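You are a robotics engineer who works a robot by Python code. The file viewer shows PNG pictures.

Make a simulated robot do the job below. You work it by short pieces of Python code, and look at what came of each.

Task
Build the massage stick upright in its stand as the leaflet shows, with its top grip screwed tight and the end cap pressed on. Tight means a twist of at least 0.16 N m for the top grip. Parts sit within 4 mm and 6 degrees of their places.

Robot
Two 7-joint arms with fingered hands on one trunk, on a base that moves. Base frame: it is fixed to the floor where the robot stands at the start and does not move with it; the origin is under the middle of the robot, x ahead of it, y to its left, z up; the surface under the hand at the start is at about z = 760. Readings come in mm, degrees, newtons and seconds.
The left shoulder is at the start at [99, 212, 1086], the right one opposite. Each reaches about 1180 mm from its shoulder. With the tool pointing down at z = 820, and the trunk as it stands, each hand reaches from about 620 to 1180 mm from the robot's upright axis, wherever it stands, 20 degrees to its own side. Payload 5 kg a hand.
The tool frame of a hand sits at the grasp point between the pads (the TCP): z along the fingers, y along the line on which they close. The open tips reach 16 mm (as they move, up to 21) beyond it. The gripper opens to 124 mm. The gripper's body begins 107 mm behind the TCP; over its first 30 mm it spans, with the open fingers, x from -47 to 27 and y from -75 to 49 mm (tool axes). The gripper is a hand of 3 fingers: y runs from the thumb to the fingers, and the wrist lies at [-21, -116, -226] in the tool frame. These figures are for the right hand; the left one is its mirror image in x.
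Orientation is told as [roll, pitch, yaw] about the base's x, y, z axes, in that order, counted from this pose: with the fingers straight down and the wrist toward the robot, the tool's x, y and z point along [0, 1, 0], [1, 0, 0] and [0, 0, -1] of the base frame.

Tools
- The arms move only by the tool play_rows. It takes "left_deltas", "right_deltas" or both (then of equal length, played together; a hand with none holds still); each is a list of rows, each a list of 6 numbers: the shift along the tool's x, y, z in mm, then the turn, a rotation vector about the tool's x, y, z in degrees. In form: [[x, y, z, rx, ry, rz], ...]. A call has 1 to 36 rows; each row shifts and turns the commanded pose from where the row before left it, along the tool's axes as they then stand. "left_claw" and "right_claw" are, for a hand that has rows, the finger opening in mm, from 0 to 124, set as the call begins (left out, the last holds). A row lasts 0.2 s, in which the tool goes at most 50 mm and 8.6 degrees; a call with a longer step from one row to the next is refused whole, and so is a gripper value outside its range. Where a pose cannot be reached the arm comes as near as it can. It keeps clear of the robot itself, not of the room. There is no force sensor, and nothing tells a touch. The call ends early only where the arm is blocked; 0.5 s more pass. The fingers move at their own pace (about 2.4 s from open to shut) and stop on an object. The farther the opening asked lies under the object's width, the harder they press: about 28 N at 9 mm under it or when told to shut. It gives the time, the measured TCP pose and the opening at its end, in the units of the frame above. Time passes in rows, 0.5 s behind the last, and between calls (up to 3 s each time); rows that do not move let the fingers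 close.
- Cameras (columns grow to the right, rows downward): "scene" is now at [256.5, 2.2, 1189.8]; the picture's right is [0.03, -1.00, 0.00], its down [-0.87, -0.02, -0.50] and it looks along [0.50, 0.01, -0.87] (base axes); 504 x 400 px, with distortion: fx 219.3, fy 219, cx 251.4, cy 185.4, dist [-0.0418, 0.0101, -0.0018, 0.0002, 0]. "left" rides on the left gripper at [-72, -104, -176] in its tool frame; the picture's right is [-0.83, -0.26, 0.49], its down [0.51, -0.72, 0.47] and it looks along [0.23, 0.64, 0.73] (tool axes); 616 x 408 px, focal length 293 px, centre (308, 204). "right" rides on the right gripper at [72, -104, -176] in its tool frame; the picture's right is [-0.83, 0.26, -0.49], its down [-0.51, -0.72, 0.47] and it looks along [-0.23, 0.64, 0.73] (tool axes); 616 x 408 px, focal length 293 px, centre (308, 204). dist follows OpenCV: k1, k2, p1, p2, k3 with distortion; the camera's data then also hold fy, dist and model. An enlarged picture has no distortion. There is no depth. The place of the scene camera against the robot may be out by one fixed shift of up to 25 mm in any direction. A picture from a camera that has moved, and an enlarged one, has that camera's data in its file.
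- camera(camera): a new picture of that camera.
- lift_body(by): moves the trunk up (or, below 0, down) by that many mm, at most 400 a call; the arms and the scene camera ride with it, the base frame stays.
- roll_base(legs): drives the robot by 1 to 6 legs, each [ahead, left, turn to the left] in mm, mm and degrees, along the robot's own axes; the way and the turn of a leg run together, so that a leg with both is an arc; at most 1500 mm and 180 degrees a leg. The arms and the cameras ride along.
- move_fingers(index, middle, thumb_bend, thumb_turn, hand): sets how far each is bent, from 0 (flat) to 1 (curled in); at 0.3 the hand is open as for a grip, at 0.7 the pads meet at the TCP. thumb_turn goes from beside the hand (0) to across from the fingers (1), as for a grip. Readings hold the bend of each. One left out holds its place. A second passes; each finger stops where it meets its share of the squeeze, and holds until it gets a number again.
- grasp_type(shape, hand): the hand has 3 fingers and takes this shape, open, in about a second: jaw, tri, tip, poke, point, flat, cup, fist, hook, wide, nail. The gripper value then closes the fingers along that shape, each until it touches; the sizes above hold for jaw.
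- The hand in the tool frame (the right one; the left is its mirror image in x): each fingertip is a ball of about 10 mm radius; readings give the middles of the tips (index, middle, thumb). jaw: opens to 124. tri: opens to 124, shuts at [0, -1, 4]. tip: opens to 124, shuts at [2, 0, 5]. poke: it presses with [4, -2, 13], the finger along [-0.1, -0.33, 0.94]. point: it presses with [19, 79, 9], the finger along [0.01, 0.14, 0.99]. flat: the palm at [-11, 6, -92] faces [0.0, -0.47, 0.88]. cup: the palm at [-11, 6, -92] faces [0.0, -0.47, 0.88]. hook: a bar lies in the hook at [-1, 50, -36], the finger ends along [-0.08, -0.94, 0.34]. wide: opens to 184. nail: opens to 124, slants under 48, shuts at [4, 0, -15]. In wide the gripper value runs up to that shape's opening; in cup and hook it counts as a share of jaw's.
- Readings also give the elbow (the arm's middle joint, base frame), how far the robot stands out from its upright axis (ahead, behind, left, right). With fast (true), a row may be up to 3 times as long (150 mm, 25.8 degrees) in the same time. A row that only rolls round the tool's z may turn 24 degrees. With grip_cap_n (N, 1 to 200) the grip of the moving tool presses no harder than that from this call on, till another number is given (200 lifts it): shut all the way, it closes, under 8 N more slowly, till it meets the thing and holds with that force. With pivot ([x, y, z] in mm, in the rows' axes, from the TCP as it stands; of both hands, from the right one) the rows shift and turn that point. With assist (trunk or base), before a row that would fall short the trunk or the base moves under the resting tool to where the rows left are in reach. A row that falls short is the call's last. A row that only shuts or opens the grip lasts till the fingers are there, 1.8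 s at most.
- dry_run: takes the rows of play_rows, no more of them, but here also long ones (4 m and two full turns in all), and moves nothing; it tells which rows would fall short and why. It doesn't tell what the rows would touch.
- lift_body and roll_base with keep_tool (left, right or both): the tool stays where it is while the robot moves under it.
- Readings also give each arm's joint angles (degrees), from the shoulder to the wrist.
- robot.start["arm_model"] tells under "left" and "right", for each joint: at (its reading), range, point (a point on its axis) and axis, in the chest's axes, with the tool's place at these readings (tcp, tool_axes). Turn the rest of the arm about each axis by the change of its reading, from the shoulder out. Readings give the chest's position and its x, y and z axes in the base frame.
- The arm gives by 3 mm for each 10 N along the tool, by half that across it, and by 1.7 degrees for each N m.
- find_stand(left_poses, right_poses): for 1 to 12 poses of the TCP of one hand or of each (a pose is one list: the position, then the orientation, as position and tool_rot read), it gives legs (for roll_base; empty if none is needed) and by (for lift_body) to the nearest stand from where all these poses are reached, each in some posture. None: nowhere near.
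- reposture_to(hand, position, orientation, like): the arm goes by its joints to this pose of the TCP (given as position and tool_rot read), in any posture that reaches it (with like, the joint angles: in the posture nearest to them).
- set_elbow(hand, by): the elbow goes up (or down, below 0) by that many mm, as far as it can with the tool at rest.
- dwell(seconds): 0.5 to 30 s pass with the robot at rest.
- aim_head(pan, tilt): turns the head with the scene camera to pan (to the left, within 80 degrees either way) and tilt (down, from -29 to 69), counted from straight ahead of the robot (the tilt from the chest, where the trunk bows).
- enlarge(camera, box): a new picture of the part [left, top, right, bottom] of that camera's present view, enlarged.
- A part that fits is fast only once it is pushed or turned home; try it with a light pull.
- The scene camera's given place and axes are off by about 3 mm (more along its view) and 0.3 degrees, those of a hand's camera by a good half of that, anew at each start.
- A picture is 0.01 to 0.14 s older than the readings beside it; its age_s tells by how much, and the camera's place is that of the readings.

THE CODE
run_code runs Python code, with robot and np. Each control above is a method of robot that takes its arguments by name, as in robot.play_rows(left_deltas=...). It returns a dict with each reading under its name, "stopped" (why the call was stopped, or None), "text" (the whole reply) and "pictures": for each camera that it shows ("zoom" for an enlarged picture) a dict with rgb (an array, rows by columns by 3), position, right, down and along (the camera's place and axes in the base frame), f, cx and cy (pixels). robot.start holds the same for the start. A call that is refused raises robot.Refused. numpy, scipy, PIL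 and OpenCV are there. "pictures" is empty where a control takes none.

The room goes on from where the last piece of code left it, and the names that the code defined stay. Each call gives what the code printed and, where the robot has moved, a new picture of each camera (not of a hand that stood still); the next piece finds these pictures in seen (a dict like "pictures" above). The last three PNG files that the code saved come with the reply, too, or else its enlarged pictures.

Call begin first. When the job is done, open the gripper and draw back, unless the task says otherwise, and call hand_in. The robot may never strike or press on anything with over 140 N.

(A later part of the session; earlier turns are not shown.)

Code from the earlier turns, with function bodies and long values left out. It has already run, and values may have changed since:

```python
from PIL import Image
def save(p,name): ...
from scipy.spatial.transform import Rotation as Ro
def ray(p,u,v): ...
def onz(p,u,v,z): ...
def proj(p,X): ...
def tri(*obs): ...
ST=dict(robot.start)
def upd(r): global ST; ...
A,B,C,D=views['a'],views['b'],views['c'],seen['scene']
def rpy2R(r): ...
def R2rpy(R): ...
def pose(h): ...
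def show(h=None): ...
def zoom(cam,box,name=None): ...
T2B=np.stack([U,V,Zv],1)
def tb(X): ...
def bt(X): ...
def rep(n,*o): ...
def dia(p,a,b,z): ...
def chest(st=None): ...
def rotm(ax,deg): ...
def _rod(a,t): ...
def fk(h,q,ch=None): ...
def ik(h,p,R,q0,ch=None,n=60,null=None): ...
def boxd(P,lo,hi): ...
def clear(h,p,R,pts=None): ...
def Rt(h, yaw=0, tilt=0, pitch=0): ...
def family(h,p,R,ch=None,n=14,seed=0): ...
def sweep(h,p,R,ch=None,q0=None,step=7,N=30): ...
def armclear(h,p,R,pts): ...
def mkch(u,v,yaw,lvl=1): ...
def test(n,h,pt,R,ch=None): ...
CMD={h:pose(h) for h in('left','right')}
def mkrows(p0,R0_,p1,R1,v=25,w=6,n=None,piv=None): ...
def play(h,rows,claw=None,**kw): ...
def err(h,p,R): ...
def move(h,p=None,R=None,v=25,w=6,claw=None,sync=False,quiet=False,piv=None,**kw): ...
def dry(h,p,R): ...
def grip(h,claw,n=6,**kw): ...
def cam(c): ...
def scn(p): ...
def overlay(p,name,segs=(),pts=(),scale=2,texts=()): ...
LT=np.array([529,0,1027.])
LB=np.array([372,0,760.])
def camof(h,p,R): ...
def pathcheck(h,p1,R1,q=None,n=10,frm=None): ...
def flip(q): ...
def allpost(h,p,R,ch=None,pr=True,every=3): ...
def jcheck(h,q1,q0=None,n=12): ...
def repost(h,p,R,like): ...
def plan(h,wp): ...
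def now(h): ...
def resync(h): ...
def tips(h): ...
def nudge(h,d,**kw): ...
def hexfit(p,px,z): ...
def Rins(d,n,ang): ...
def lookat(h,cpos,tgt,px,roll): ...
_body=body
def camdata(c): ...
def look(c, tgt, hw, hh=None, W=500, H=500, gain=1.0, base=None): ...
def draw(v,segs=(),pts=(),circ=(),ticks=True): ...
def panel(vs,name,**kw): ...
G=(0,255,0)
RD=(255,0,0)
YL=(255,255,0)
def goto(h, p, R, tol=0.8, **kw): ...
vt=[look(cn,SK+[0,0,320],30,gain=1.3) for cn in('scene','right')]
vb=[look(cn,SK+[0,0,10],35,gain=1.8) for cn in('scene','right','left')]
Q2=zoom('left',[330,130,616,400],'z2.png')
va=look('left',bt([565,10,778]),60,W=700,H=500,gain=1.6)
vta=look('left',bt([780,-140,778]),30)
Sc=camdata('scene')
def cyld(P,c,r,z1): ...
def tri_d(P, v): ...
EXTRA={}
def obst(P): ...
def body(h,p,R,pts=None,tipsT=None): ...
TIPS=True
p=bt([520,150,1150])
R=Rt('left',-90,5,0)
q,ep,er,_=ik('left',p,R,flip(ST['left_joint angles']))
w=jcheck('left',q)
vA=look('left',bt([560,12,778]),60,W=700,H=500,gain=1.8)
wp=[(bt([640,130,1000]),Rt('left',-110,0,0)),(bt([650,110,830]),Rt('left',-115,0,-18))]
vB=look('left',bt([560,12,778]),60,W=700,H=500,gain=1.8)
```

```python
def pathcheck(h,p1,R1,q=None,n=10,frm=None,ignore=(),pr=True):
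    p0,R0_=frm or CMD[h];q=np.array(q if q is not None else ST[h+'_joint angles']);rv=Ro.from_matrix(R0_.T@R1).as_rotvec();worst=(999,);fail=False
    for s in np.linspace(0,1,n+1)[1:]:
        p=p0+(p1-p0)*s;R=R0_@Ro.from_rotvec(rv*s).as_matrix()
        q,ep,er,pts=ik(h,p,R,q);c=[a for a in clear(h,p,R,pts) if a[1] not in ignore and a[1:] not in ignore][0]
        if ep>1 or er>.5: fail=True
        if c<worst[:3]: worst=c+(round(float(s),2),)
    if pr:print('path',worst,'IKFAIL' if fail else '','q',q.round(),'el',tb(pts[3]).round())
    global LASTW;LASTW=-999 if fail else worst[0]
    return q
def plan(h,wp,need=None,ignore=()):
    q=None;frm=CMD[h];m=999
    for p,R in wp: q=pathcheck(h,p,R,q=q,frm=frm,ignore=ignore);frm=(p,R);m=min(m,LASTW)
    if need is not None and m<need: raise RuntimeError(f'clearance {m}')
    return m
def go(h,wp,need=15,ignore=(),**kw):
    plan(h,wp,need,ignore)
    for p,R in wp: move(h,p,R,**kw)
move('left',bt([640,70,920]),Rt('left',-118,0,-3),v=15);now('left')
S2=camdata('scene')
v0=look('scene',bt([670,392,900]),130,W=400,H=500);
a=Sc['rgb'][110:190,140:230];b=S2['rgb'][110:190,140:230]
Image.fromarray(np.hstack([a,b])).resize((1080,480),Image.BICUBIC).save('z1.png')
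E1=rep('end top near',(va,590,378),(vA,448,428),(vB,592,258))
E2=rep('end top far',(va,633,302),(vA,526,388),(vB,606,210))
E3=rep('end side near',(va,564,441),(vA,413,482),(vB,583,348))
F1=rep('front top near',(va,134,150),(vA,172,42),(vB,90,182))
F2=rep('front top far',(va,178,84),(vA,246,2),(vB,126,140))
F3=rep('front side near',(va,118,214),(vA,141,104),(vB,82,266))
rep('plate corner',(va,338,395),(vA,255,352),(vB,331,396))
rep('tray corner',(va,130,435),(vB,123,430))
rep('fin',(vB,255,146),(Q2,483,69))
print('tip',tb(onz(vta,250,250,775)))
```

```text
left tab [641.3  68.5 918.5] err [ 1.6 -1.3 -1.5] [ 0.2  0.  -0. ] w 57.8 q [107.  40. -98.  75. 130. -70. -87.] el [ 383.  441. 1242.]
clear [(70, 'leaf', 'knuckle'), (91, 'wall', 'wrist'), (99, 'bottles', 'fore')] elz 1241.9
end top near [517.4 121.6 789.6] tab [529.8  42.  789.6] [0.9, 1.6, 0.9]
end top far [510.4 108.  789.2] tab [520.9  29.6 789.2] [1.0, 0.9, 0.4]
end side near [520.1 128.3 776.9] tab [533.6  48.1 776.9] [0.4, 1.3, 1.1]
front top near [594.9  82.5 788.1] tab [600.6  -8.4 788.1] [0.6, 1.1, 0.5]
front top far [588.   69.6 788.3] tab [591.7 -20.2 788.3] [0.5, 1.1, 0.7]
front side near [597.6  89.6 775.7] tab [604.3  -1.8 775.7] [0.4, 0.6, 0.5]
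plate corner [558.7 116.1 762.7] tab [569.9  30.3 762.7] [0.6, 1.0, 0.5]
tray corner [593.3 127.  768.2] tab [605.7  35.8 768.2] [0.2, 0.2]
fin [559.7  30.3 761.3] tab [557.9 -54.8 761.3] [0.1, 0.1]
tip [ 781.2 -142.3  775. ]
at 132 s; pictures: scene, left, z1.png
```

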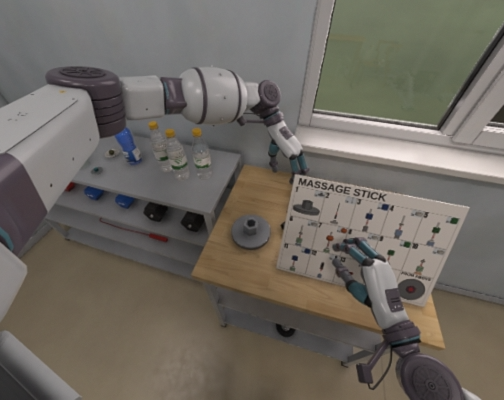

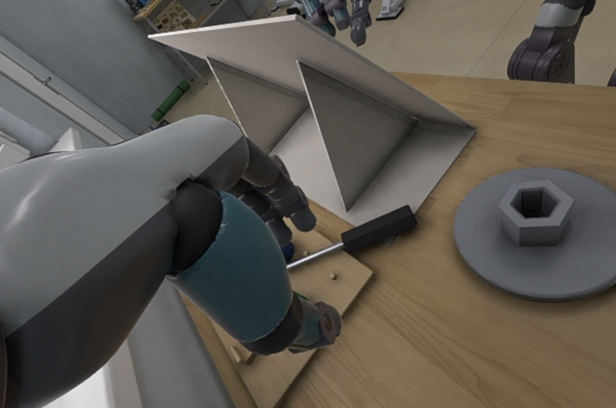

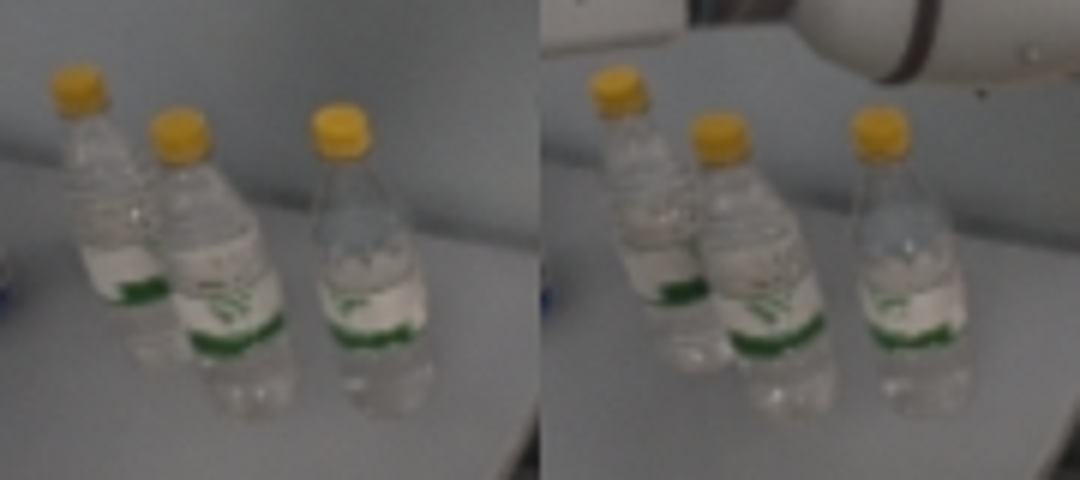

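```python
RE=np.array([525.3,35.8,776.5]);RF=np.array([596.2,-14.3,775.5]);rd=(RF-RE)/np.linalg.norm(RF-RE)
psi=np.degrees(np.arctan2(rd[1],rd[0]))-90
Rg=Rt('left',psi,8,-3)
gp=RF-rd*28;gp[2]=0
tp=np.array([[-8,23,5],[16,23,5],[0,-23,3.6]])
g=gp+[0,0,776]-tb(Rg@[0,0,4])*[1,1,0]
print(psi,g,[g+tb(Rg@t) for t in tp])
TIPS=False
dT=Rg.T@bt(rd);nT=Rg.T@bt([-rd[1],rd[0],0]);print(dT,nT)
wp=[(bt(g+[15,25,70]),Rg),(bt(g+[0,0,30]),Rg),(bt(g),Rg)]
plan('left',wp)
for a in(62,122,2):
    R=Rins(dT,nT,a);print(a,'wrist',tb(R@[21,-116,-226]),'cam',tb(R@[-80,-118,-185]))
    allpost('left',bt([483,142,850]),R,every=5);print(clear('left',bt([483,142,840]),R)[:3])
```

```text
-125.24613777710243 [573.9   1.7 776. ] [array([553.6, -12.4, 773.4]), array([573. , -26.1, 770. ]), array([586.5,  20.7, 771.2])]
[ 1.   0.  -0.1] [-0.  -1.  -0.1]
path (36, 'fin', 'fing', 1.0)  q [ 103.   34. -101.   72.  130.  -73.  -87.] el [ 401.  390. 1204.]
path (1, 'fin', 'fing', 1.0)  q [ 100.   31. -102.   71.  129.  -70.  -87.] el [ 403.  373. 1182.]
path (-4, 'fin', 'fing', 0.9)  q [  98.   30. -102.   69.  128.  -69.  -89.] el [ 402.  364. 1166.]
62 wrist [-130.   213.7   48.9] cam [-105.5  200.5  -56.5]
family
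   [   8.   44.   -7.  113.  123.  -39. -171.] el [-41. 552. 940.] (122, 'table')
   [   8.   26.    6.  113.  105.  -56. -161.] el [-79. 444. 864.] (93, 'table')
   [  13.    7.   20.  113.   91.  -77. -158.] el [-78. 298. 814.] (56, 'table')
   [  22.  -10.   35.  113.   78.  -98. -160.] el [-30. 151. 811.] (38, 'table')
family
   [ 110.   65. -144.  113.   64.   44.  -89.] el [ 240.  607. 1246.] (156, 'table')
   [  92.   71. -120.  113.   52.   35.  -81.] el [ 189.  633. 1203.] (154, 'table')
   [ 71.  73. -96. 113.  40.  30. -72.] el [ 153.  643. 1170.] (151, 'table')
   [ 52.  73. -73. 113.  27.  27. -61.] el [ 120.  647. 1138.] (148, 'table')
   [ 35.  70. -52. 113.  10.  25. -47.] el [  87.  645. 1103.] (144, 'table')
   [ 22.  65. -35. 113. -10.  25. -29.] el [  51.  634. 1063.] (139, 'table')
   [ 14.  57. -21. 113. -33.  28. -10.] el [  10.  611. 1013.] (133, 'table')
   [  9.  45.  -8. 113. -55.  38.   8.] el [-37. 560. 948.] (123, 'table')
   [  8.  28.   5. 113. -74.  54.  19.] el [-77. 458. 871.] (97, 'table')
   [ 12.   9.  18. 113. -88.  75.  22.] el [-80. 313. 817.] (60, 'table')
   [  21.   -9.   33.  113. -100.   96.   21.] el [-36. 164. 809.] (38, 'table')
family
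   [ 109.   66. -142.  113. -117.  -43.   92.] el [ 236.  610. 1242.] (156, 'table')
   [  90.   72. -118.  113. -129.  -35.  100.] el [ 186.  634. 1200.] (153, 'table')
   [  70.   73.  -94.  113. -141.  -30.  109.] el [ 151.  644. 1167.] (151, 'table')
   [  50.   73.  -71.  113. -154.  -27.  119.] el [ 118.  647. 1136.] (148, 'table')
[(32, 'table', 'cam'), (36, 'stand', 'fing'), (67, 'leaf', 'fing')]
122 wrist [-250.1   -5.7   48.9] cam [-226.4    8.9  -56.5]
family
   [ 102.   39. -142.  126.  -34. -102.   44.] el [ 372.  445. 1186.] (127, 'table')
   [  85.   50. -121.  126.  -43.  -92.   31.] el [ 296.  518. 1116.] (121, 'table')
   [ 65.  54. -97. 126. -48. -82.  21.] el [ 219.  551. 1054.] (112, 'table')
   [ 44.  53. -73. 126. -52. -71.  12.] el [139. 558. 997.] (104, 'table')
   [ 25.  46. -50. 126. -54. -59.   2.] el [ 46. 536. 936.] (102, 'table')
   [ 11.  33. -30. 126. -53. -44. -12.] el [-59. 469. 876.] (111, 'table')
   [  3.  17. -16. 126. -45. -30. -32.] el [-142.  364.  840.] (114, 'table')
   [  0.   4.  -8. 126. -27. -22. -58.] el [-182.  274.  831.] (115, 'table')
   [ -0.  -4.  -3. 126.  -7. -19. -84.] el [-199.  206.  833.] (117, 'table')
family
   [ 103.   38. -143.  126.  146.  103. -135.] el [ 375.  440. 1189.] (127, 'table')
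   [  86.   49. -122.  126.  137.   92. -149.] el [ 300.  515. 1119.] (121, 'table')
   [  66.   54.  -98.  126.  132.   82. -159.] el [ 222.  550. 1057.] (113, 'table')
   [  45.   53.  -74.  126.  128.   72. -167.] el [143. 558. 999.] (104, 'table')
family
   [  -1.  -13.    2.  126. -162.   20.   66.] el [-206.  133.  844.] (118, 'table')
[(11, 'table', 'cam'), (13, 'leaf', 'knuckle'), (36, 'stand', 'fing')]
2 wrist [120.1 219.5  48.9] cam [120.9 191.7 -56.5]
family
   [ 112.   44. -146.   77.   10.   88.  -50.] el [ 363.  479. 1252.] (3, 'bottles')
   [ 100.   52. -121.   77.   -5.   88.  -37.] el [ 318.  526. 1195.] (9, 'bottles')
   [ 84.  55. -95.  77. -18.  90. -27.] el [ 278.  547. 1136.] (19, 'bottles')
   [ 67.  54. -69.  77. -30.  94. -17.] el [ 240.  546. 1073.] (26, 'bottles')
   [ 53.  47. -43.  77. -43. 101.  -8.] el [ 203.  522. 1003.] (31, 'bottles')
   [ 44.  36. -19.  77. -57. 112.   2.] el [172. 461. 930.] (31, 'cart')
family
   [ 82.  55. -92.  77. 161. -90. 154.] el [ 273.  548. 1129.] (19, 'bottles')
   [ 66.  53. -66.  77. 149. -95. 164.] el [ 236.  545. 1066.] (26, 'bottles')
[(-26, 'cart', 'cam'), (-7, 'bottles', 'wrist'), (24, 'table', 'cam')]
at 132 s; pictures: none, as the robot has not moved
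```

```python
TIPS=True
go('left',[(bt([640,90,940]),Rt('left',-100,0,0))],claw=36)
grip('left',36,n=1)
p,R=pose('left')
vs=[look(cn,p+R@[0,20,-30],55,W=600,H=600,gain=1.6) for cn in('scene','left')]
panel(vs,'z1.png',pts=[(p+R@np.array(t),RD) for t in ST['left_fingertips']])
```

```text
path (69, 'leaf', 'knuckle', 0.1)  q [ 111.   47. -101.   84.  125.  -58.  -68.] el [ 358.  487. 1265.]
left tab [640.4  88.9 939. ] err [ 0.6 -1.1 -1. ] [-0.4 -0.1  0.2] w 36.2 q [ 111.   47. -102.   84.  125.  -58.  -67.] el [ 361.  489. 1264.]
left width 37.0 [0.58, 0.59, 0.58, 1.0] [[-9.7, 28.2, 5.0], [15.3, 26.8, 5.6], [-0.4, -28.7, 3.3]]
at 134 s; pictures: scene, left, z1.png
```

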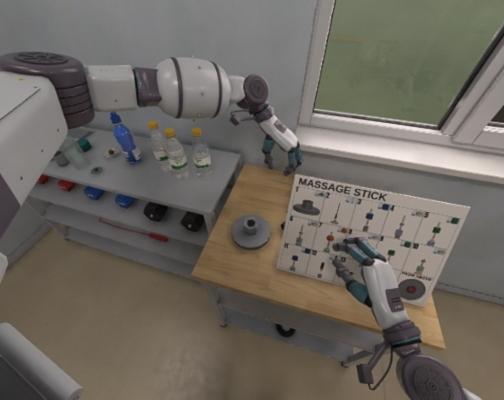

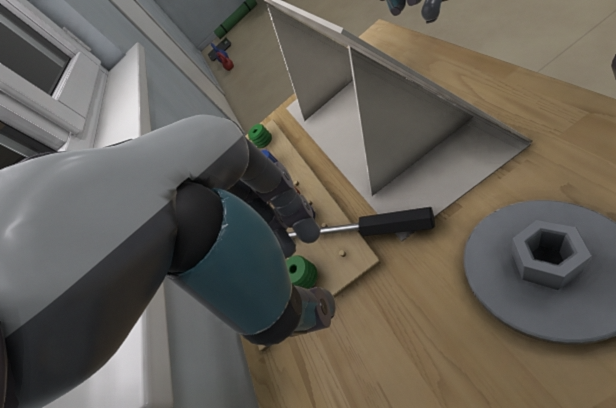

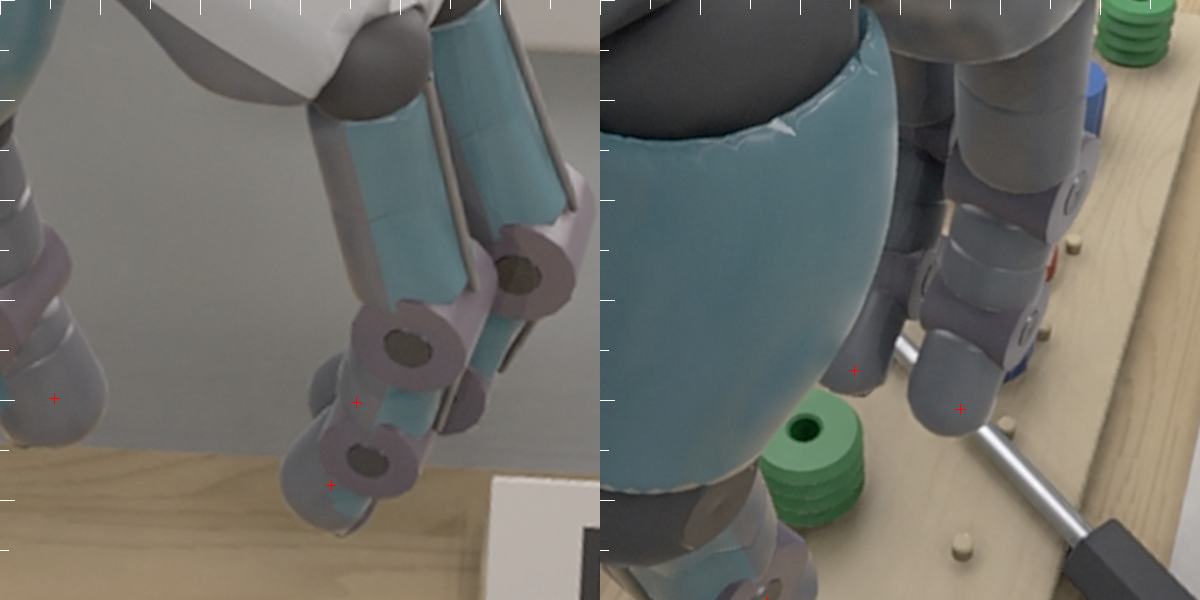

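```python
p,R=pose('left')
for n,a,b in[('idx PIP cap',(408,347),(473,193)),('idx DIP cap',(367,459),(427,328)),('mid DIP cap',(452,400),(332,283))]:
    X,e=tri((vs[0],*a),(vs[1],*b));print(n,R.T@(X-p),e)
o,d=ray(vs[0],517,272);o=R.T@(o-p);d=R.T@d;print('mid PIP cap',o+d*(5-o[0])/d[0])
rep('fin top',(cam('left'),349,47),(vB,*proj(vB,bt([498,-55,972]))))
o,d=ray(cam('left'),349,47);o=tb(o);d=tb(d);print('fin top',o+d*(-54-o[1])/d[1])
```

```text
idx PIP cap [-21.9  46.4 -43.4] [1.6, 1.6]
idx DIP cap [-19.1  38.4 -13.1] [1.6, 1.6]
mid DIP cap [ 7.6 47.5 -6.1] [0.4, 0.4]
mid PIP cap [  5.   59.3 -40.3]
fin top [503.1  27.4 972. ] tab [501.5 -49.1 972. ] [0.7, 0.7]
fin top [500.5 -54.  969.4]
at 134 s; pictures: none, as the robot has not moved
```

```python
def fingerpts():
    P=[]
    for (x0,x1,y,z,r) in[(-22,3,46,-43,11.5),(5,29,61,-40,11.5),(-19,1,38,-13,9),(7,26,47,-6,9),(-22,3,30,-90,14),(5,29,38,-95,14),(-20,2,38,-65,11),(5,29,50,-67,11)]:
        for x in np.linspace(x0,x1,5):
            for t in np.linspace(0,6.28,12):P.append([x,y+r*np.cos(t),z+r*np.sin(t)])
    return np.array(P)
FP=fingerpts()
for s in(22,25,28,31):
  for tilt,pit in[(8,-3),(8,0),(8,-6),(12,-3)]:
    R=Rt('left',psi,tilt,pit);g=RF-rd*s-tb(R@[0,0,4])*[1,1,0];g[2]=776
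    print(s,tilt,pit,[round(float(obst(bt(g+[0,0,dz])+FP@R.T)['fin'].min()),1) for dz in(0,20,50)],[(g+tb(R@t)).round(1).tolist() for t in tp])
```

```text
22 8 -3 [1.8, 7.1, 15.1] [[558.5, -15.9, 773.4], [577.9, -29.6, 770.0], [591.4, 17.2, 771.2]]
22 8 0 [0.6, 5.8, 12.9] [[558.4, -15.7, 772.2], [577.8, -29.5, 768.8], [591.6, 17.1, 772.4]]
22 8 -6 [3.1, 8.4, 16.5] [[558.7, -15.9, 774.6], [578.1, -29.6, 771.2], [591.2, 17.3, 770.1]]
22 12 -3 [2.0, 7.3, 15.4] [[558.6, -15.9, 774.0], [577.8, -29.5, 769.0], [591.4, 17.3, 771.3]]
25 8 -3 [1.0, 5.2, 13.0] [[556.1, -14.1, 773.4], [575.5, -27.8, 770.0], [589.0, 19.0, 771.2]]
25 8 0 [0.6, 4.1, 11.7] [[555.9, -14.0, 772.2], [575.3, -27.7, 768.8], [589.1, 18.9, 772.4]]
25 8 -6 [2.4, 6.5, 14.3] [[556.2, -14.2, 774.6], [575.6, -27.9, 771.2], [588.8, 19.0, 770.1]]
25 12 -3 [1.1, 5.3, 13.1] [[556.1, -14.2, 774.0], [575.3, -27.7, 769.0], [588.9, 19.0, 771.3]]
28 8 -3 [1.0, 4.4, 11.1] [[553.6, -12.4, 773.4], [573.0, -26.1, 770.0], [586.5, 20.7, 771.2]]
28 8 0 [0.3, 3.2, 9.9] [[553.5, -12.3, 772.2], [572.9, -26.0, 768.8], [586.7, 20.6, 772.4]]
28 8 -6 [2.3, 5.5, 12.4] [[553.8, -12.5, 774.6], [573.2, -26.2, 771.2], [586.3, 20.7, 770.1]]
28 12 -3 [1.2, 4.5, 11.2] [[553.7, -12.5, 774.0], [572.9, -26.0, 769.0], [586.5, 20.7, 771.3]]
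31 8 -3 [0.0, 3.5, 9.8] [[551.2, -10.7, 773.4], [570.6, -24.4, 770.0], [584.1, 22.4, 771.2]]
31 8 0 [0.0, 1.7, 8.8] [[551.0, -10.5, 772.2], [570.4, -24.3, 768.8], [584.2, 22.3, 772.4]]
31 8 -6 [0.3, 5.4, 11.1] [[551.3, -10.7, 774.6], [570.7, -24.4, 771.2], [583.9, 22.5, 770.1]]
31 12 -3 [0.4, 4.2, 9.9] [[551.2, -10.7, 774.0], [570.4, -24.3, 769.0], [584.0, 22.5, 771.3]]
at 134 s; pictures: none, as the robot has not moved
```

```python
Rg=Rt('left',psi+5,6,-4)
g=RF-rd*24-tb(Rg@[0,0,4])*[1,1,0]+np.array([-rd[1],rd[0],0])*1.5;g[2]=776
print(g,[round(float(obst(bt(g+[0,0,dz])+FP@Rg.T)['fin'].min()),1) for dz in(0,20,50)],[(g+tb(Rg@t)).round(1).tolist() for t in tp])
r=upd(robot.set_elbow(hand='left',by=30));resync('left')
go('left',[(bt(g+[12,20,70]),Rg),(bt(g+[0,0,28]),Rg)],need=10,ignore=[('fin','fing')],v=15)
goto('left',bt(g+[0,0,25]),Rg,v=5);print(err('left',bt(g+[0,0,25]),Rg))
v1=look('left',bt(g+[-8,-12,15]),60,W=700,H=600,gain=1.6)
panel([v1],'z1.png',segs=[(bt(RE),bt(RF),G)],pts=[(bt(t),RD) for t in tips('left')]+[(bt(t-[0,0,25]),YL) for t in tips('left')])
```

```text
[578.    0.8 776. ] [5.6, 10.9, 17.0] [[559.1, -15.1, 773.5], [579.7, -27.2, 771.0], [588.9, 20.7, 770.8]]
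path (56, 'leaf', 'knuckle', 0.5)  q [ 107.   35. -109.   75.  136.  -65.  -88.] el [ 403.  399. 1230.]
path (28, 'table', 'tip', 1.0)  q [ 104.   32. -109.   74.  136.  -62.  -88.] el [ 406.  382. 1207.]
left tab [591.2  21.3 845.3] err [ 1.2  0.7 -0.7] [-0. -0.  0.] w 37.0 q [ 107.   35. -109.   75.  137.  -65.  -88.] el [ 405.  398. 1231.]
left tab [577.7   0.2 803.1] err [-0.2 -0.6 -0.9] [-0.  -0.   0.1] w 37.0 q [ 104.   32. -110.   74.  136.  -62.  -88.] el [ 405.  383. 1206.]
left tab [577.6   1.6 803.3] err [-0.7  0.1  1.4] [-0.1 -0.   0.3] w 37.0 q [ 104.   32. -110.   74.  136.  -62.  -88.] el [ 407.  383. 1207.]
(array([-0.5,  0.7,  2.3]), array([-0. , -0. ,  0.1]))
at 140 s; pictures: scene, left, z1.png
```

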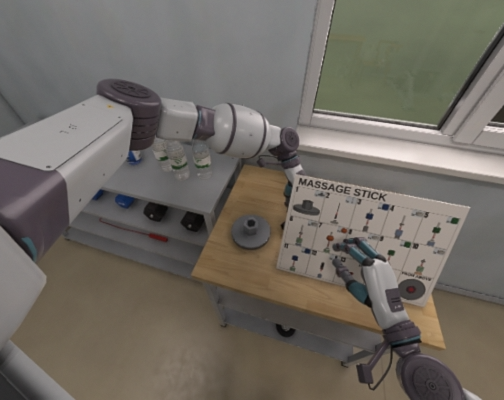

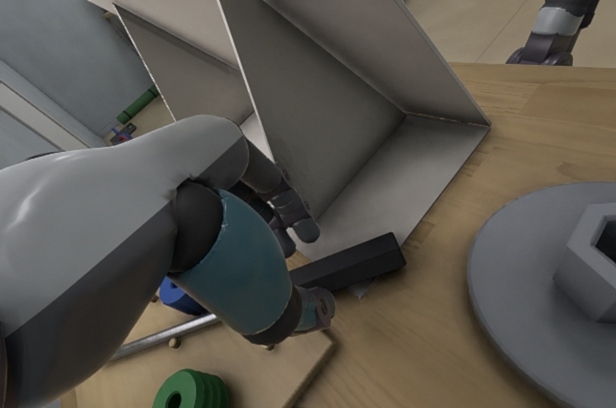

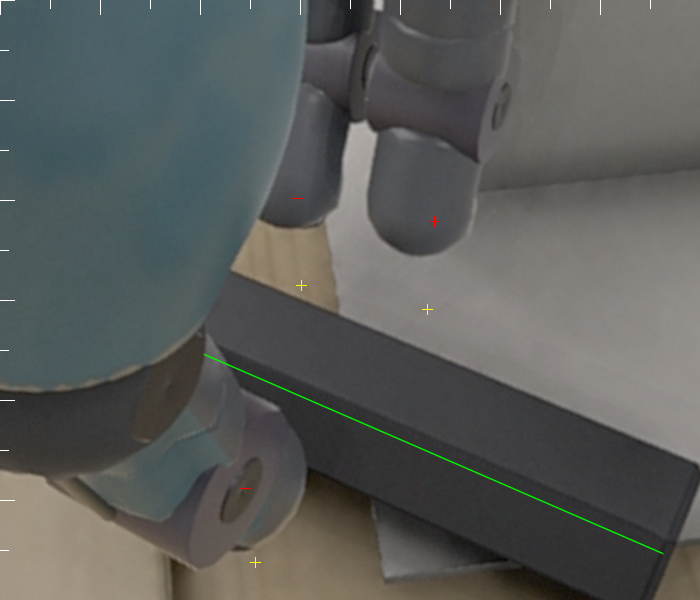

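```python
move('left',bt(g+[0,0,-0.5]),v=5);print(tips('left'))
v1=look('left',bt(g+[-8,-12,15]),60,W=700,H=600,gain=1.6)
grip('left',0,n=3,grip_cap_n=22);print(tips('left'),tb(pose('left')[0]))
v2=look('left',bt(g+[-8,-12,15]),60,W=700,H=600,gain=1.6)
panel([v1,v2],'z1.png',segs=[(bt(RE),bt(RF),G)],pts=[(bt(t),RD) for t in tips('left')])
```

```text
left tab [578.5   0.7 778.1] err [ 0.5 -0.   2.6] [-0.1 -0.1  0.3] w 36.9 q [ 102.   31. -110.   72.  136.  -61.  -90.] el [ 404.  371. 1192.]
[[555.6 -18.9 776.1]
 [577.7 -30.2 772.8]
 [591.9  25.7 772.9]]
left width 26.1 [0.64, 0.63, 0.61, 1.0] [[-7.7, 19.1, 5.2], [15.8, 21.8, 3.7], [0.2, -22.5, 2.5]]
[[561.8 -12.4 773.7]
 [580.8 -26.5 772.9]
 [589.5  19.7 772.8]] [578.5   0.3 776.8]
at 142 s; pictures: scene, left, z1.png
```

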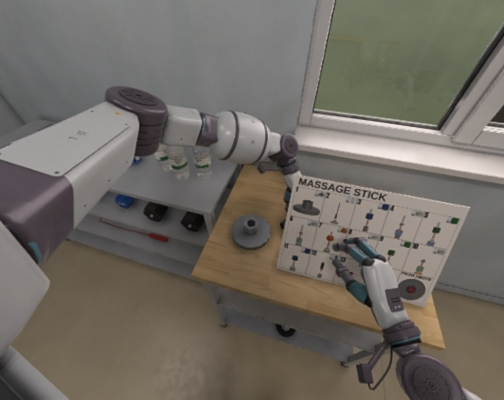

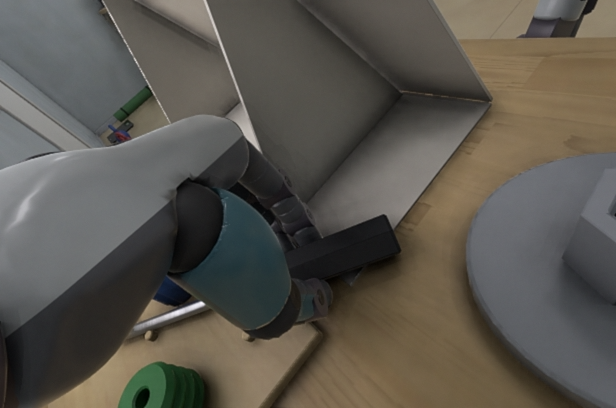

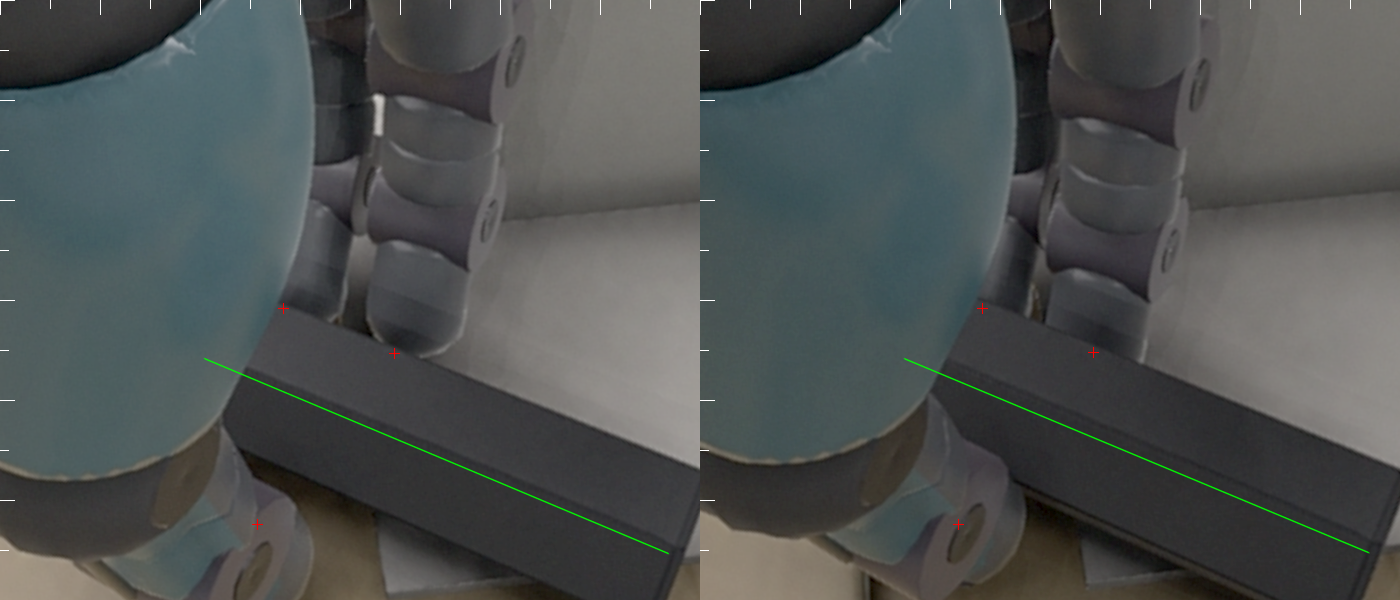

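```python
nudge('left',[0,0,15],v=5)
def inhand(h,off,hw=45,**kw):
    p,R=pose(h);return look(h,p+R@np.array(off,float),hw,**kw)
v1=inhand('left',[-15,0,0],55,W=600,gain=1.8);print(ST['left_width'],ST['left_fingertips'])
for i in range(3):
    upd(robot.dwell(seconds=4));print(ST['left_width'],ST['left_fingertips'])
v2=inhand('left',[-15,0,0],55,W=600,gain=1.8)
panel([v1,v2],'z1.png')
```

```text
left tab [578.1  -0.3 789.9] err [ 0.3 -1.1 -0.6] [-0.   0.1  0.2] w 23.6 q [ 103.   32. -110.   73.  136.  -62.  -89.] el [ 406.  380. 1199.]
23.6 [[-7.7, 19.1, 5.2], [15.5, 22.2, 5.4], [0.2, -22.5, 2.5]]
23.8 [[-7.5, 17.7, 5.2], [15.8, 19.9, 3.1], [0.2, -22.5, 2.5]]
23.8 [[-7.5, 17.7, 5.2], [15.8, 19.9, 3.1], [0.2, -22.5, 2.5]]
9.7 [[-8.1, 6.2, 2.9], [15.9, 7.8, 1.6], [0.4, -8.7, 0.6]]
at 156 s; pictures: scene, left, z1.png
```

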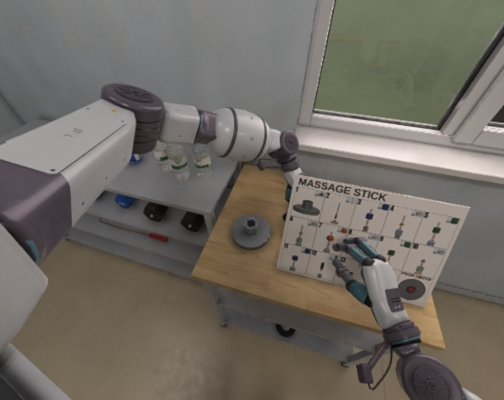

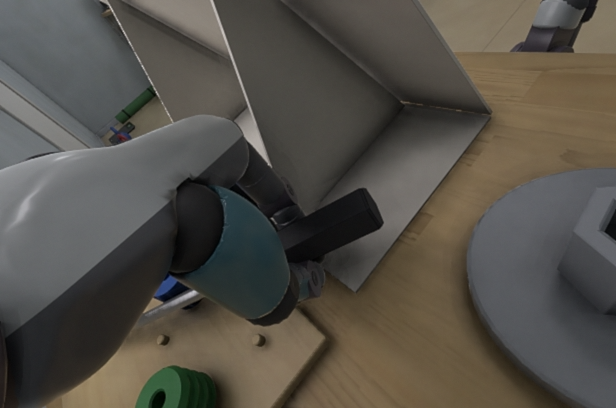

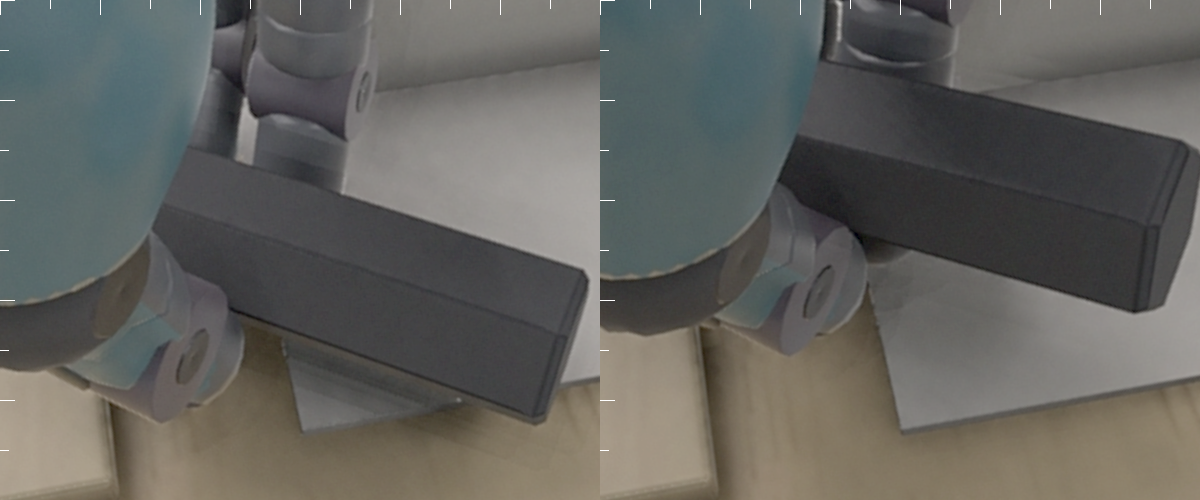

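```python
print(ST['left_bend'])
grip('left',0,n=2,grip_cap_n=200)
a=cam('left')
nudge('left',[0,2,25],v=6);print(ST['left_width'],ST['left_bend'],ST['left_fingertips'])
b=cam('left')
upd(robot.dwell(seconds=6));print(ST['left_width'],ST['left_bend'],ST['left_fingertips'])
c=cam('left')
Image.fromarray(np.hstack([x['rgb'][150:400,80:420] for x in(a,b,c)])).resize((1530,375),Image.BICUBIC).save('z1.png')
```

```text
[0.71, 0.71, 0.67, 1.0]
left width 8.8 [0.71, 0.72, 0.67, 1.0] [[-9.3, 7.3, 3.7], [14.2, 7.0, 0.5], [-0.4, -7.9, 1.1]]
left tab [576.5   3.1 816.8] err [-1.5  0.1  1.3] [-0.1  0.1  0.2] w 8.8 q [ 105.   33. -110.   75.  136.  -62.  -87.] el [ 400.  388. 1214.]
8.8 [0.71, 0.72, 0.67, 1.0] [[-9.3, 8.1, 2.7], [15.4, 6.6, 0.3], [-0.4, -7.9, 1.1]]
8.8 [0.71, 0.73, 0.67, 1.0] [[-9.2, 6.7, 2.8], [14.4, 4.2, -1.0], [-0.6, -8.0, 0.5]]
at 164 s; pictures: scene, left, z1.png
```

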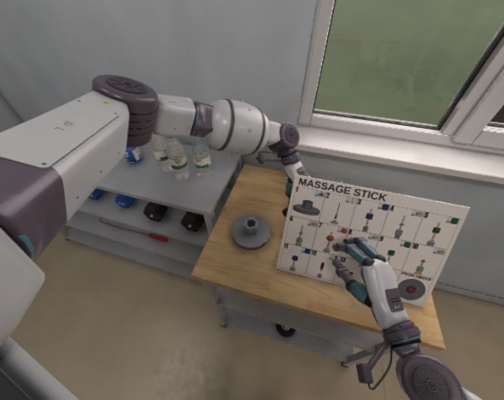

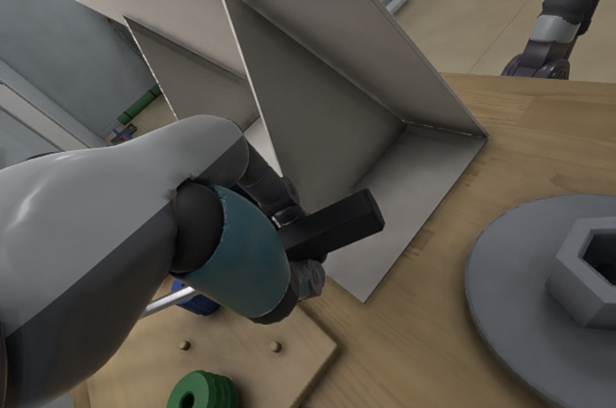

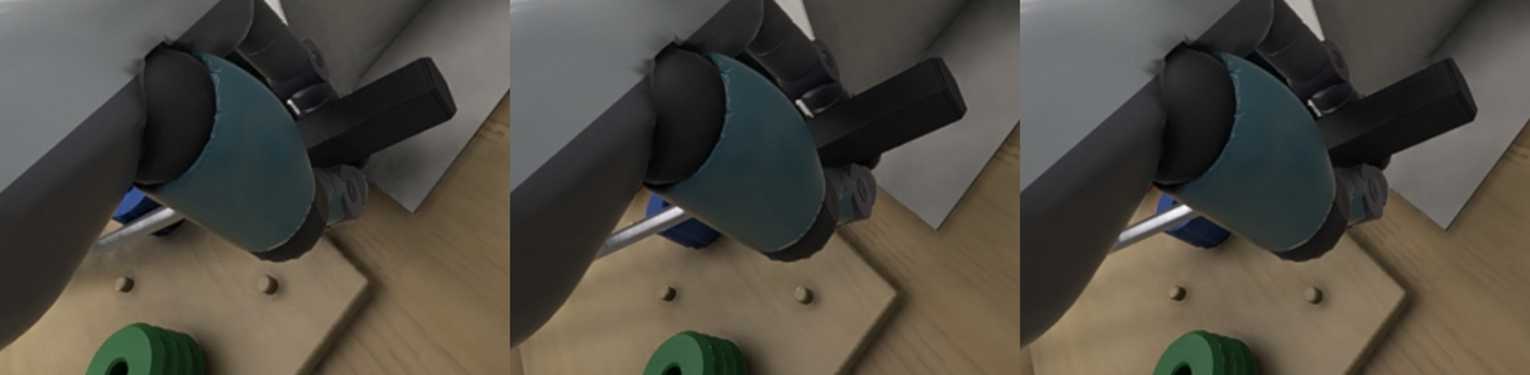

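```python
go('left',[(bt([588,25,865]),Rg),(bt([585,135,950]),Rt('left',-118,-5,-2))],need=10,ignore=[('fin','fing')],v=14,w=2.5)
print(ST['left_width'],ST['left_bend'],ST['left_fingertips'])
wp=[(bt([560,145,960]),Rt('left',-118,-25,0)),(bt([530,150,960]),Rt('left',-118,-45,0)),(bt([505,150,950]),Rt('left',-118,-65,0)),(bt([483,145,930]),Rt('left',-118,-82,0)),(bt([483,145,845]),Rt('left',-118,-82,0))]
plan('left',wp)
p,R=CMD['left'];f=sweep('left',p,R,q0=ST['left_joint angles'])
for q,pts in f[::6]:
    print('start',q.round());frm=CMD['left']
    for pp,RR in wp: q=pathcheck('left',pp,RR,q=q,frm=frm,n=5);frm=(pp,RR)
```

```text
path (48, 'leaf', 'knuckle', 1.0)  q [ 108.   36. -109.   77.  136.  -65.  -87.] el [ 401.  408. 1242.]
path (27, 'leaf', 'knuckle', 0.4)  q [ 116.   53. -108.   92.  132.  -62.  -89.] el [ 328.  530. 1291.]
left tab [587.2  24.2 866.2] err [-0.7 -1.   1.2] [-0. -0.  0.] w 8.8 q [ 108.   36. -109.   77.  136.  -66.  -86.] el [ 400.  409. 1239.]
left tab [584.3 136.3 950.9] err [-0.8  1.2  0.9] [0.1 0.2 0.2] w 8.7 q [ 117.   53. -109.   92.  132.  -62.  -88.] el [ 328.  530. 1295.]
8.7 [0.71, 0.72, 0.67, 1.0] [[-15.8, 5.2, 3.6], [15.9, 4.8, 0.6], [-3.3, -8.6, 1.1]]
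path (46, 'leaf', 'fing', 0.4)  q [ 116.   65. -108.  108.  123.  -44.  -94.] el [ 257.  598. 1286.]
path (50, 'leaf', 'fing', 0.1)  q [ 109.   75. -106.  119.  120.  -26. -109.] el [ 185.  644. 1265.]
path (65, 'leaf', 'fing', 0.1)  q [  78.   81.  -83.  124.  155.  -11. -165.] el [ 127.  666. 1223.]
path (78, 'leaf', 'fing', 0.1)  q [  10.   60.  -12.  123.  135.  -22. -171.] el [   3.  629. 1038.]
path (0, 'stand', 'tip', 1.0)  q [   7.   45.   -8.  115.  123.  -34. -171.] el [-44. 561. 948.]
start [ 138.   42. -144.   92.  160.  -51. -108.]
path (46, 'leaf', 'fing', 0.4)  q [ 143.   55. -145.  108.  152.  -32. -115.] el [ 285.  553. 1407.]
path (51, 'leaf', 'fing', 0.2)  q [ 138.   69. -141.  119.  146.  -17. -130.] el [ 212.  625. 1341.]
path (67, 'leaf', 'fing', 0.2) IKFAIL q [  90.   81.  -96.  124.  163.  -11. -171.] el [ 135.  665. 1237.]
path (78, 'leaf', 'fing', 1.0) IKFAIL q [  61.   80.  -65.  126.  163.  -11. -171.] el [ 114.  667. 1204.]
path (0, 'stand', 'tip', 1.0) IKFAIL q [  65.   75.  -75.  120.  163.  -11. -171.] el [ 139.  652. 1177.]
start [ 123.   51. -118.   92.  138.  -59.  -92.]
path (46, 'leaf', 'fing', 0.4)  q [ 124.   63. -118.  108.  128.  -41.  -97.] el [ 263.  592. 1315.]
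path (51, 'leaf', 'fing', 0.2)  q [ 118.   74. -116.  119.  125.  -23. -112.] el [ 191.  641. 1283.]
path (67, 'leaf', 'fing', 0.2)  q [  83.   81.  -89.  124.  160.  -11. -169.] el [ 130.  665. 1229.]
path (78, 'leaf', 'fing', 1.0) IKFAIL q [  61.   80.  -65.  126.  163.  -11. -171.] el [ 114.  667. 1204.]
path (0, 'stand', 'tip', 1.0) IKFAIL q [  65.   75.  -75.  120.  163.  -11. -171.] el [ 139.  652. 1177.]
start [103.  54. -89.  92. 122. -69. -83.]
path (46, 'leaf', 'fing', 0.4)  q [ 99.  66. -86. 108. 114. -51. -89.] el [ 246.  603. 1232.]
path (51, 'leaf', 'fing', 0.2)  q [  91.   76.  -85.  119.  114.  -30. -104.] el [ 173.  647. 1230.]
path (67, 'leaf', 'fing', 0.2)  q [  66.   80.  -70.  124.  145.  -12. -156.] el [ 120.  666. 1209.]
path (78, 'leaf', 'fing', 1.0)  q [  10.   60.  -12.  123.  135.  -22. -171.] el [   3.  629. 1038.]
path (0, 'stand', 'tip', 1.0)  q [   7.   45.   -8.  115.  123.  -34. -171.] el [-44. 561. 948.]
start [ 82.  51. -59.  92. 107. -82. -77.]
path (46, 'leaf', 'fing', 0.4)  q [ 73.  62. -53. 108. 103. -63. -84.] el [ 230.  590. 1139.]
path (51, 'leaf', 'fing', 0.2)  q [ 60.  72. -49. 119. 104. -39. -98.] el [ 153.  641. 1159.]
path (67, 'leaf', 'fing', 0.2)  q [  39.   76.  -40.  124.  123.  -18. -136.] el [  96.  664. 1162.]
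path (78, 'leaf', 'fing', 1.0)  q [  10.   60.  -12.  123.  135.  -22. -171.] el [   3.  629. 1038.]
path (0, 'stand', 'tip', 1.0)  q [   7.   45.   -8.  115.  123.  -34. -171.] el [-44. 561. 948.]
start [ 66.  39. -30.  92.  92. -99. -74.]
path (46, 'leaf', 'fing', 0.4)  q [ 53.  46. -21. 108.  89. -84. -82.] el [ 212.  519. 1005.]
path (51, 'leaf', 'fing', 0.2)  q [ 35.  49.  -9. 119.  88. -67. -95.] el [116. 557. 980.]
path (67, 'leaf', 'fing', 0.2)  q [  17.   44.    2.  124.   91.  -53. -118.] el [ 14. 546. 937.]
path (78, 'leaf', 'fing', 1.0)  q [   8.   33.    7.  123.  101.  -49. -147.] el [-68. 488. 889.]
path (0, 'stand', 'tip', 1.0)  q [   7.   28.    5.  115.  104.  -51. -160.] el [-87. 455. 870.]
at 168 s; pictures: scene, left
```

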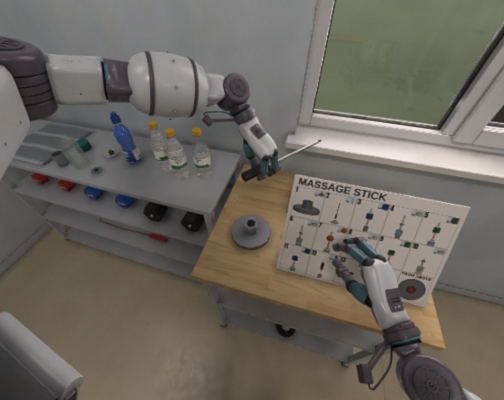

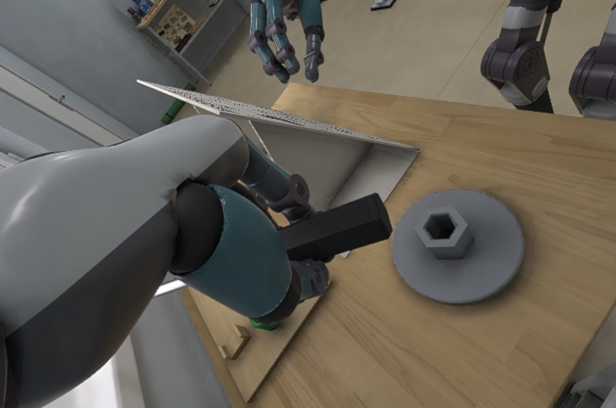

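```python
print([(q.round().tolist()[:3],int(pts[3][2]),armclear('left',p,R,pts)) for q,pts in f[::4]])
r=upd(robot.set_elbow(hand='left',by=-230));now('left');show('left')
wp=wp[:3]+[(bt([490,160,925]),Rt('left',-118,-82,0))]
plan('left',wp,need=20)
for pp,RR in wp:
    move('left',pp,RR,v=12,w=3);print(ST['left_width'],ST['left_fingertips'])
    if ST['left_width']<3: raise RuntimeError('lost')
p,R=pose('left')
vt=[look(cn,p+[0,0,245],45,gain=1.3) for cn in('scene','right')]
vb=[look(cn,p-[0,0,65],45,gain=1.8) for cn in('scene','right','left')]
panel(vt,'z1.png');panel(vb,'z2.png')
```

```text
[([138.0, 42.0, -144.0], 1413, (156, 'bottles')), ([129.0, 49.0, -127.0], 1354, (148, 'bottles')), ([116.0, 53.0, -109.0], 1292, (133, 'bottles')), ([103.0, 54.0, -89.0], 1229, (115, 'bottles')), ([89.0, 53.0, -69.0], 1165, (99, 'bottles')), ([76.0, 48.0, -49.0], 1096, (84, 'bottles')), ([66.0, 39.0, -30.0], 1025, (75, 'bottles')), ([60.0, 27.0, -14.0], 964, (76, 'bottles'))]
clear [(49, 'leaf', 'fing'), (79, 'bottles', 'fore'), (133, 'stand', 'tip')] elz 1062.4
left [557.1, 221.3, 950.2] [5.1, -2.2, -109.4] w 4.0 q [70.5, 44.0, -39.6, 91.9, 97.7, -92.4, -74.3] el [212.5, 525.8, 1062.4]
t 170.3 stopped None base [-130.1, -3.1, 0.1] chest [-89.4, -0.3, 1293.2] [0.9214, 0.0, -0.3886]
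path (46, 'leaf', 'fing', 0.4)  q [ 59.  53. -32. 108.  94. -76. -82.] el [ 218.  555. 1056.]
path (50, 'leaf', 'fing', 0.1)  q [ 40.  60. -21. 119.  94. -54. -95.] el [ 128.  607. 1056.]
path (65, 'leaf', 'fing', 0.1)  q [  19.   59.   -9.  124.  100.  -37. -120.] el [  41.  619. 1031.]
path (79, 'leaf', 'fing', 0.1)  q [   7.   44.    2.  121.  112.  -39. -154.] el [-49. 556. 944.]
left tab [559.7 144.2 960.5] err [-0.2 -0.8  0.5] [-0.1 -0.3  0. ] w 0.2 q [ 58.  53. -31. 108.  94. -76. -82.] el [ 216.  555. 1056.]
0.2 [[-3.7, 7.6, 3.8], [15.5, 1.9, -0.4], [1.3, -5.8, 0.0]]
Traceback (most recent call last):
  File "code64", line 8, in <module>
    if ST['left_width']<3: raise RuntimeError('lost')
                           ^^^^^^^^^^^^^^^^^^^^^^^^^^
RuntimeError: lost
at 172 s; pictures: scene, left
```

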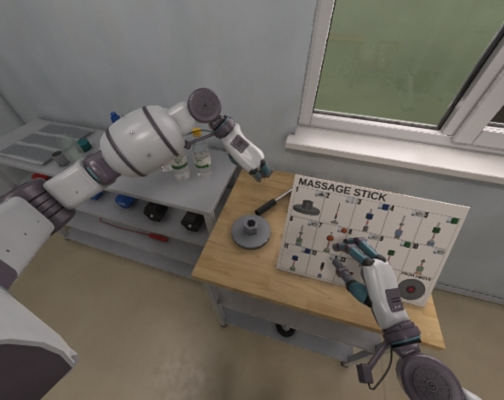

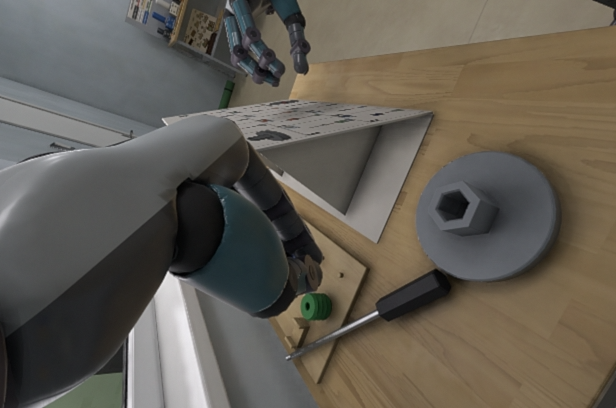

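```python
vA=look('left',bt([610,125,775]),65,W=700,H=500,gain=1.8)
vAt=look('left',bt([790,10,780]),65,W=700,H=500,gain=1.4)
vS=look('scene',bt([610,125,775]),65,W=700,H=500,gain=1.8)
go('left',[(bt([690,170,980]),Rt('left',-60,5,5))],claw=124)
vB=look('left',bt([610,125,775]),65,W=700,H=500,gain=1.8)
panel([vA,vS],'z1.png');panel([vB,vAt],'z2.png')
```

```text
path (52, 'leaf', 'fing', 0.1)  q [ 75.  43. -38.  86.  78. -82. -23.] el [ 309.  483. 1084.]
left tab [687.4 170.3 980.4] err [-2.6 -0.1  0.4] [0.1 0.1 0.1] w 117.5 q [ 74.  43. -37.  86.  77. -82. -23.] el [ 307.  482. 1082.]
at 175 s; pictures: scene, left, z1.png, z2.png
```

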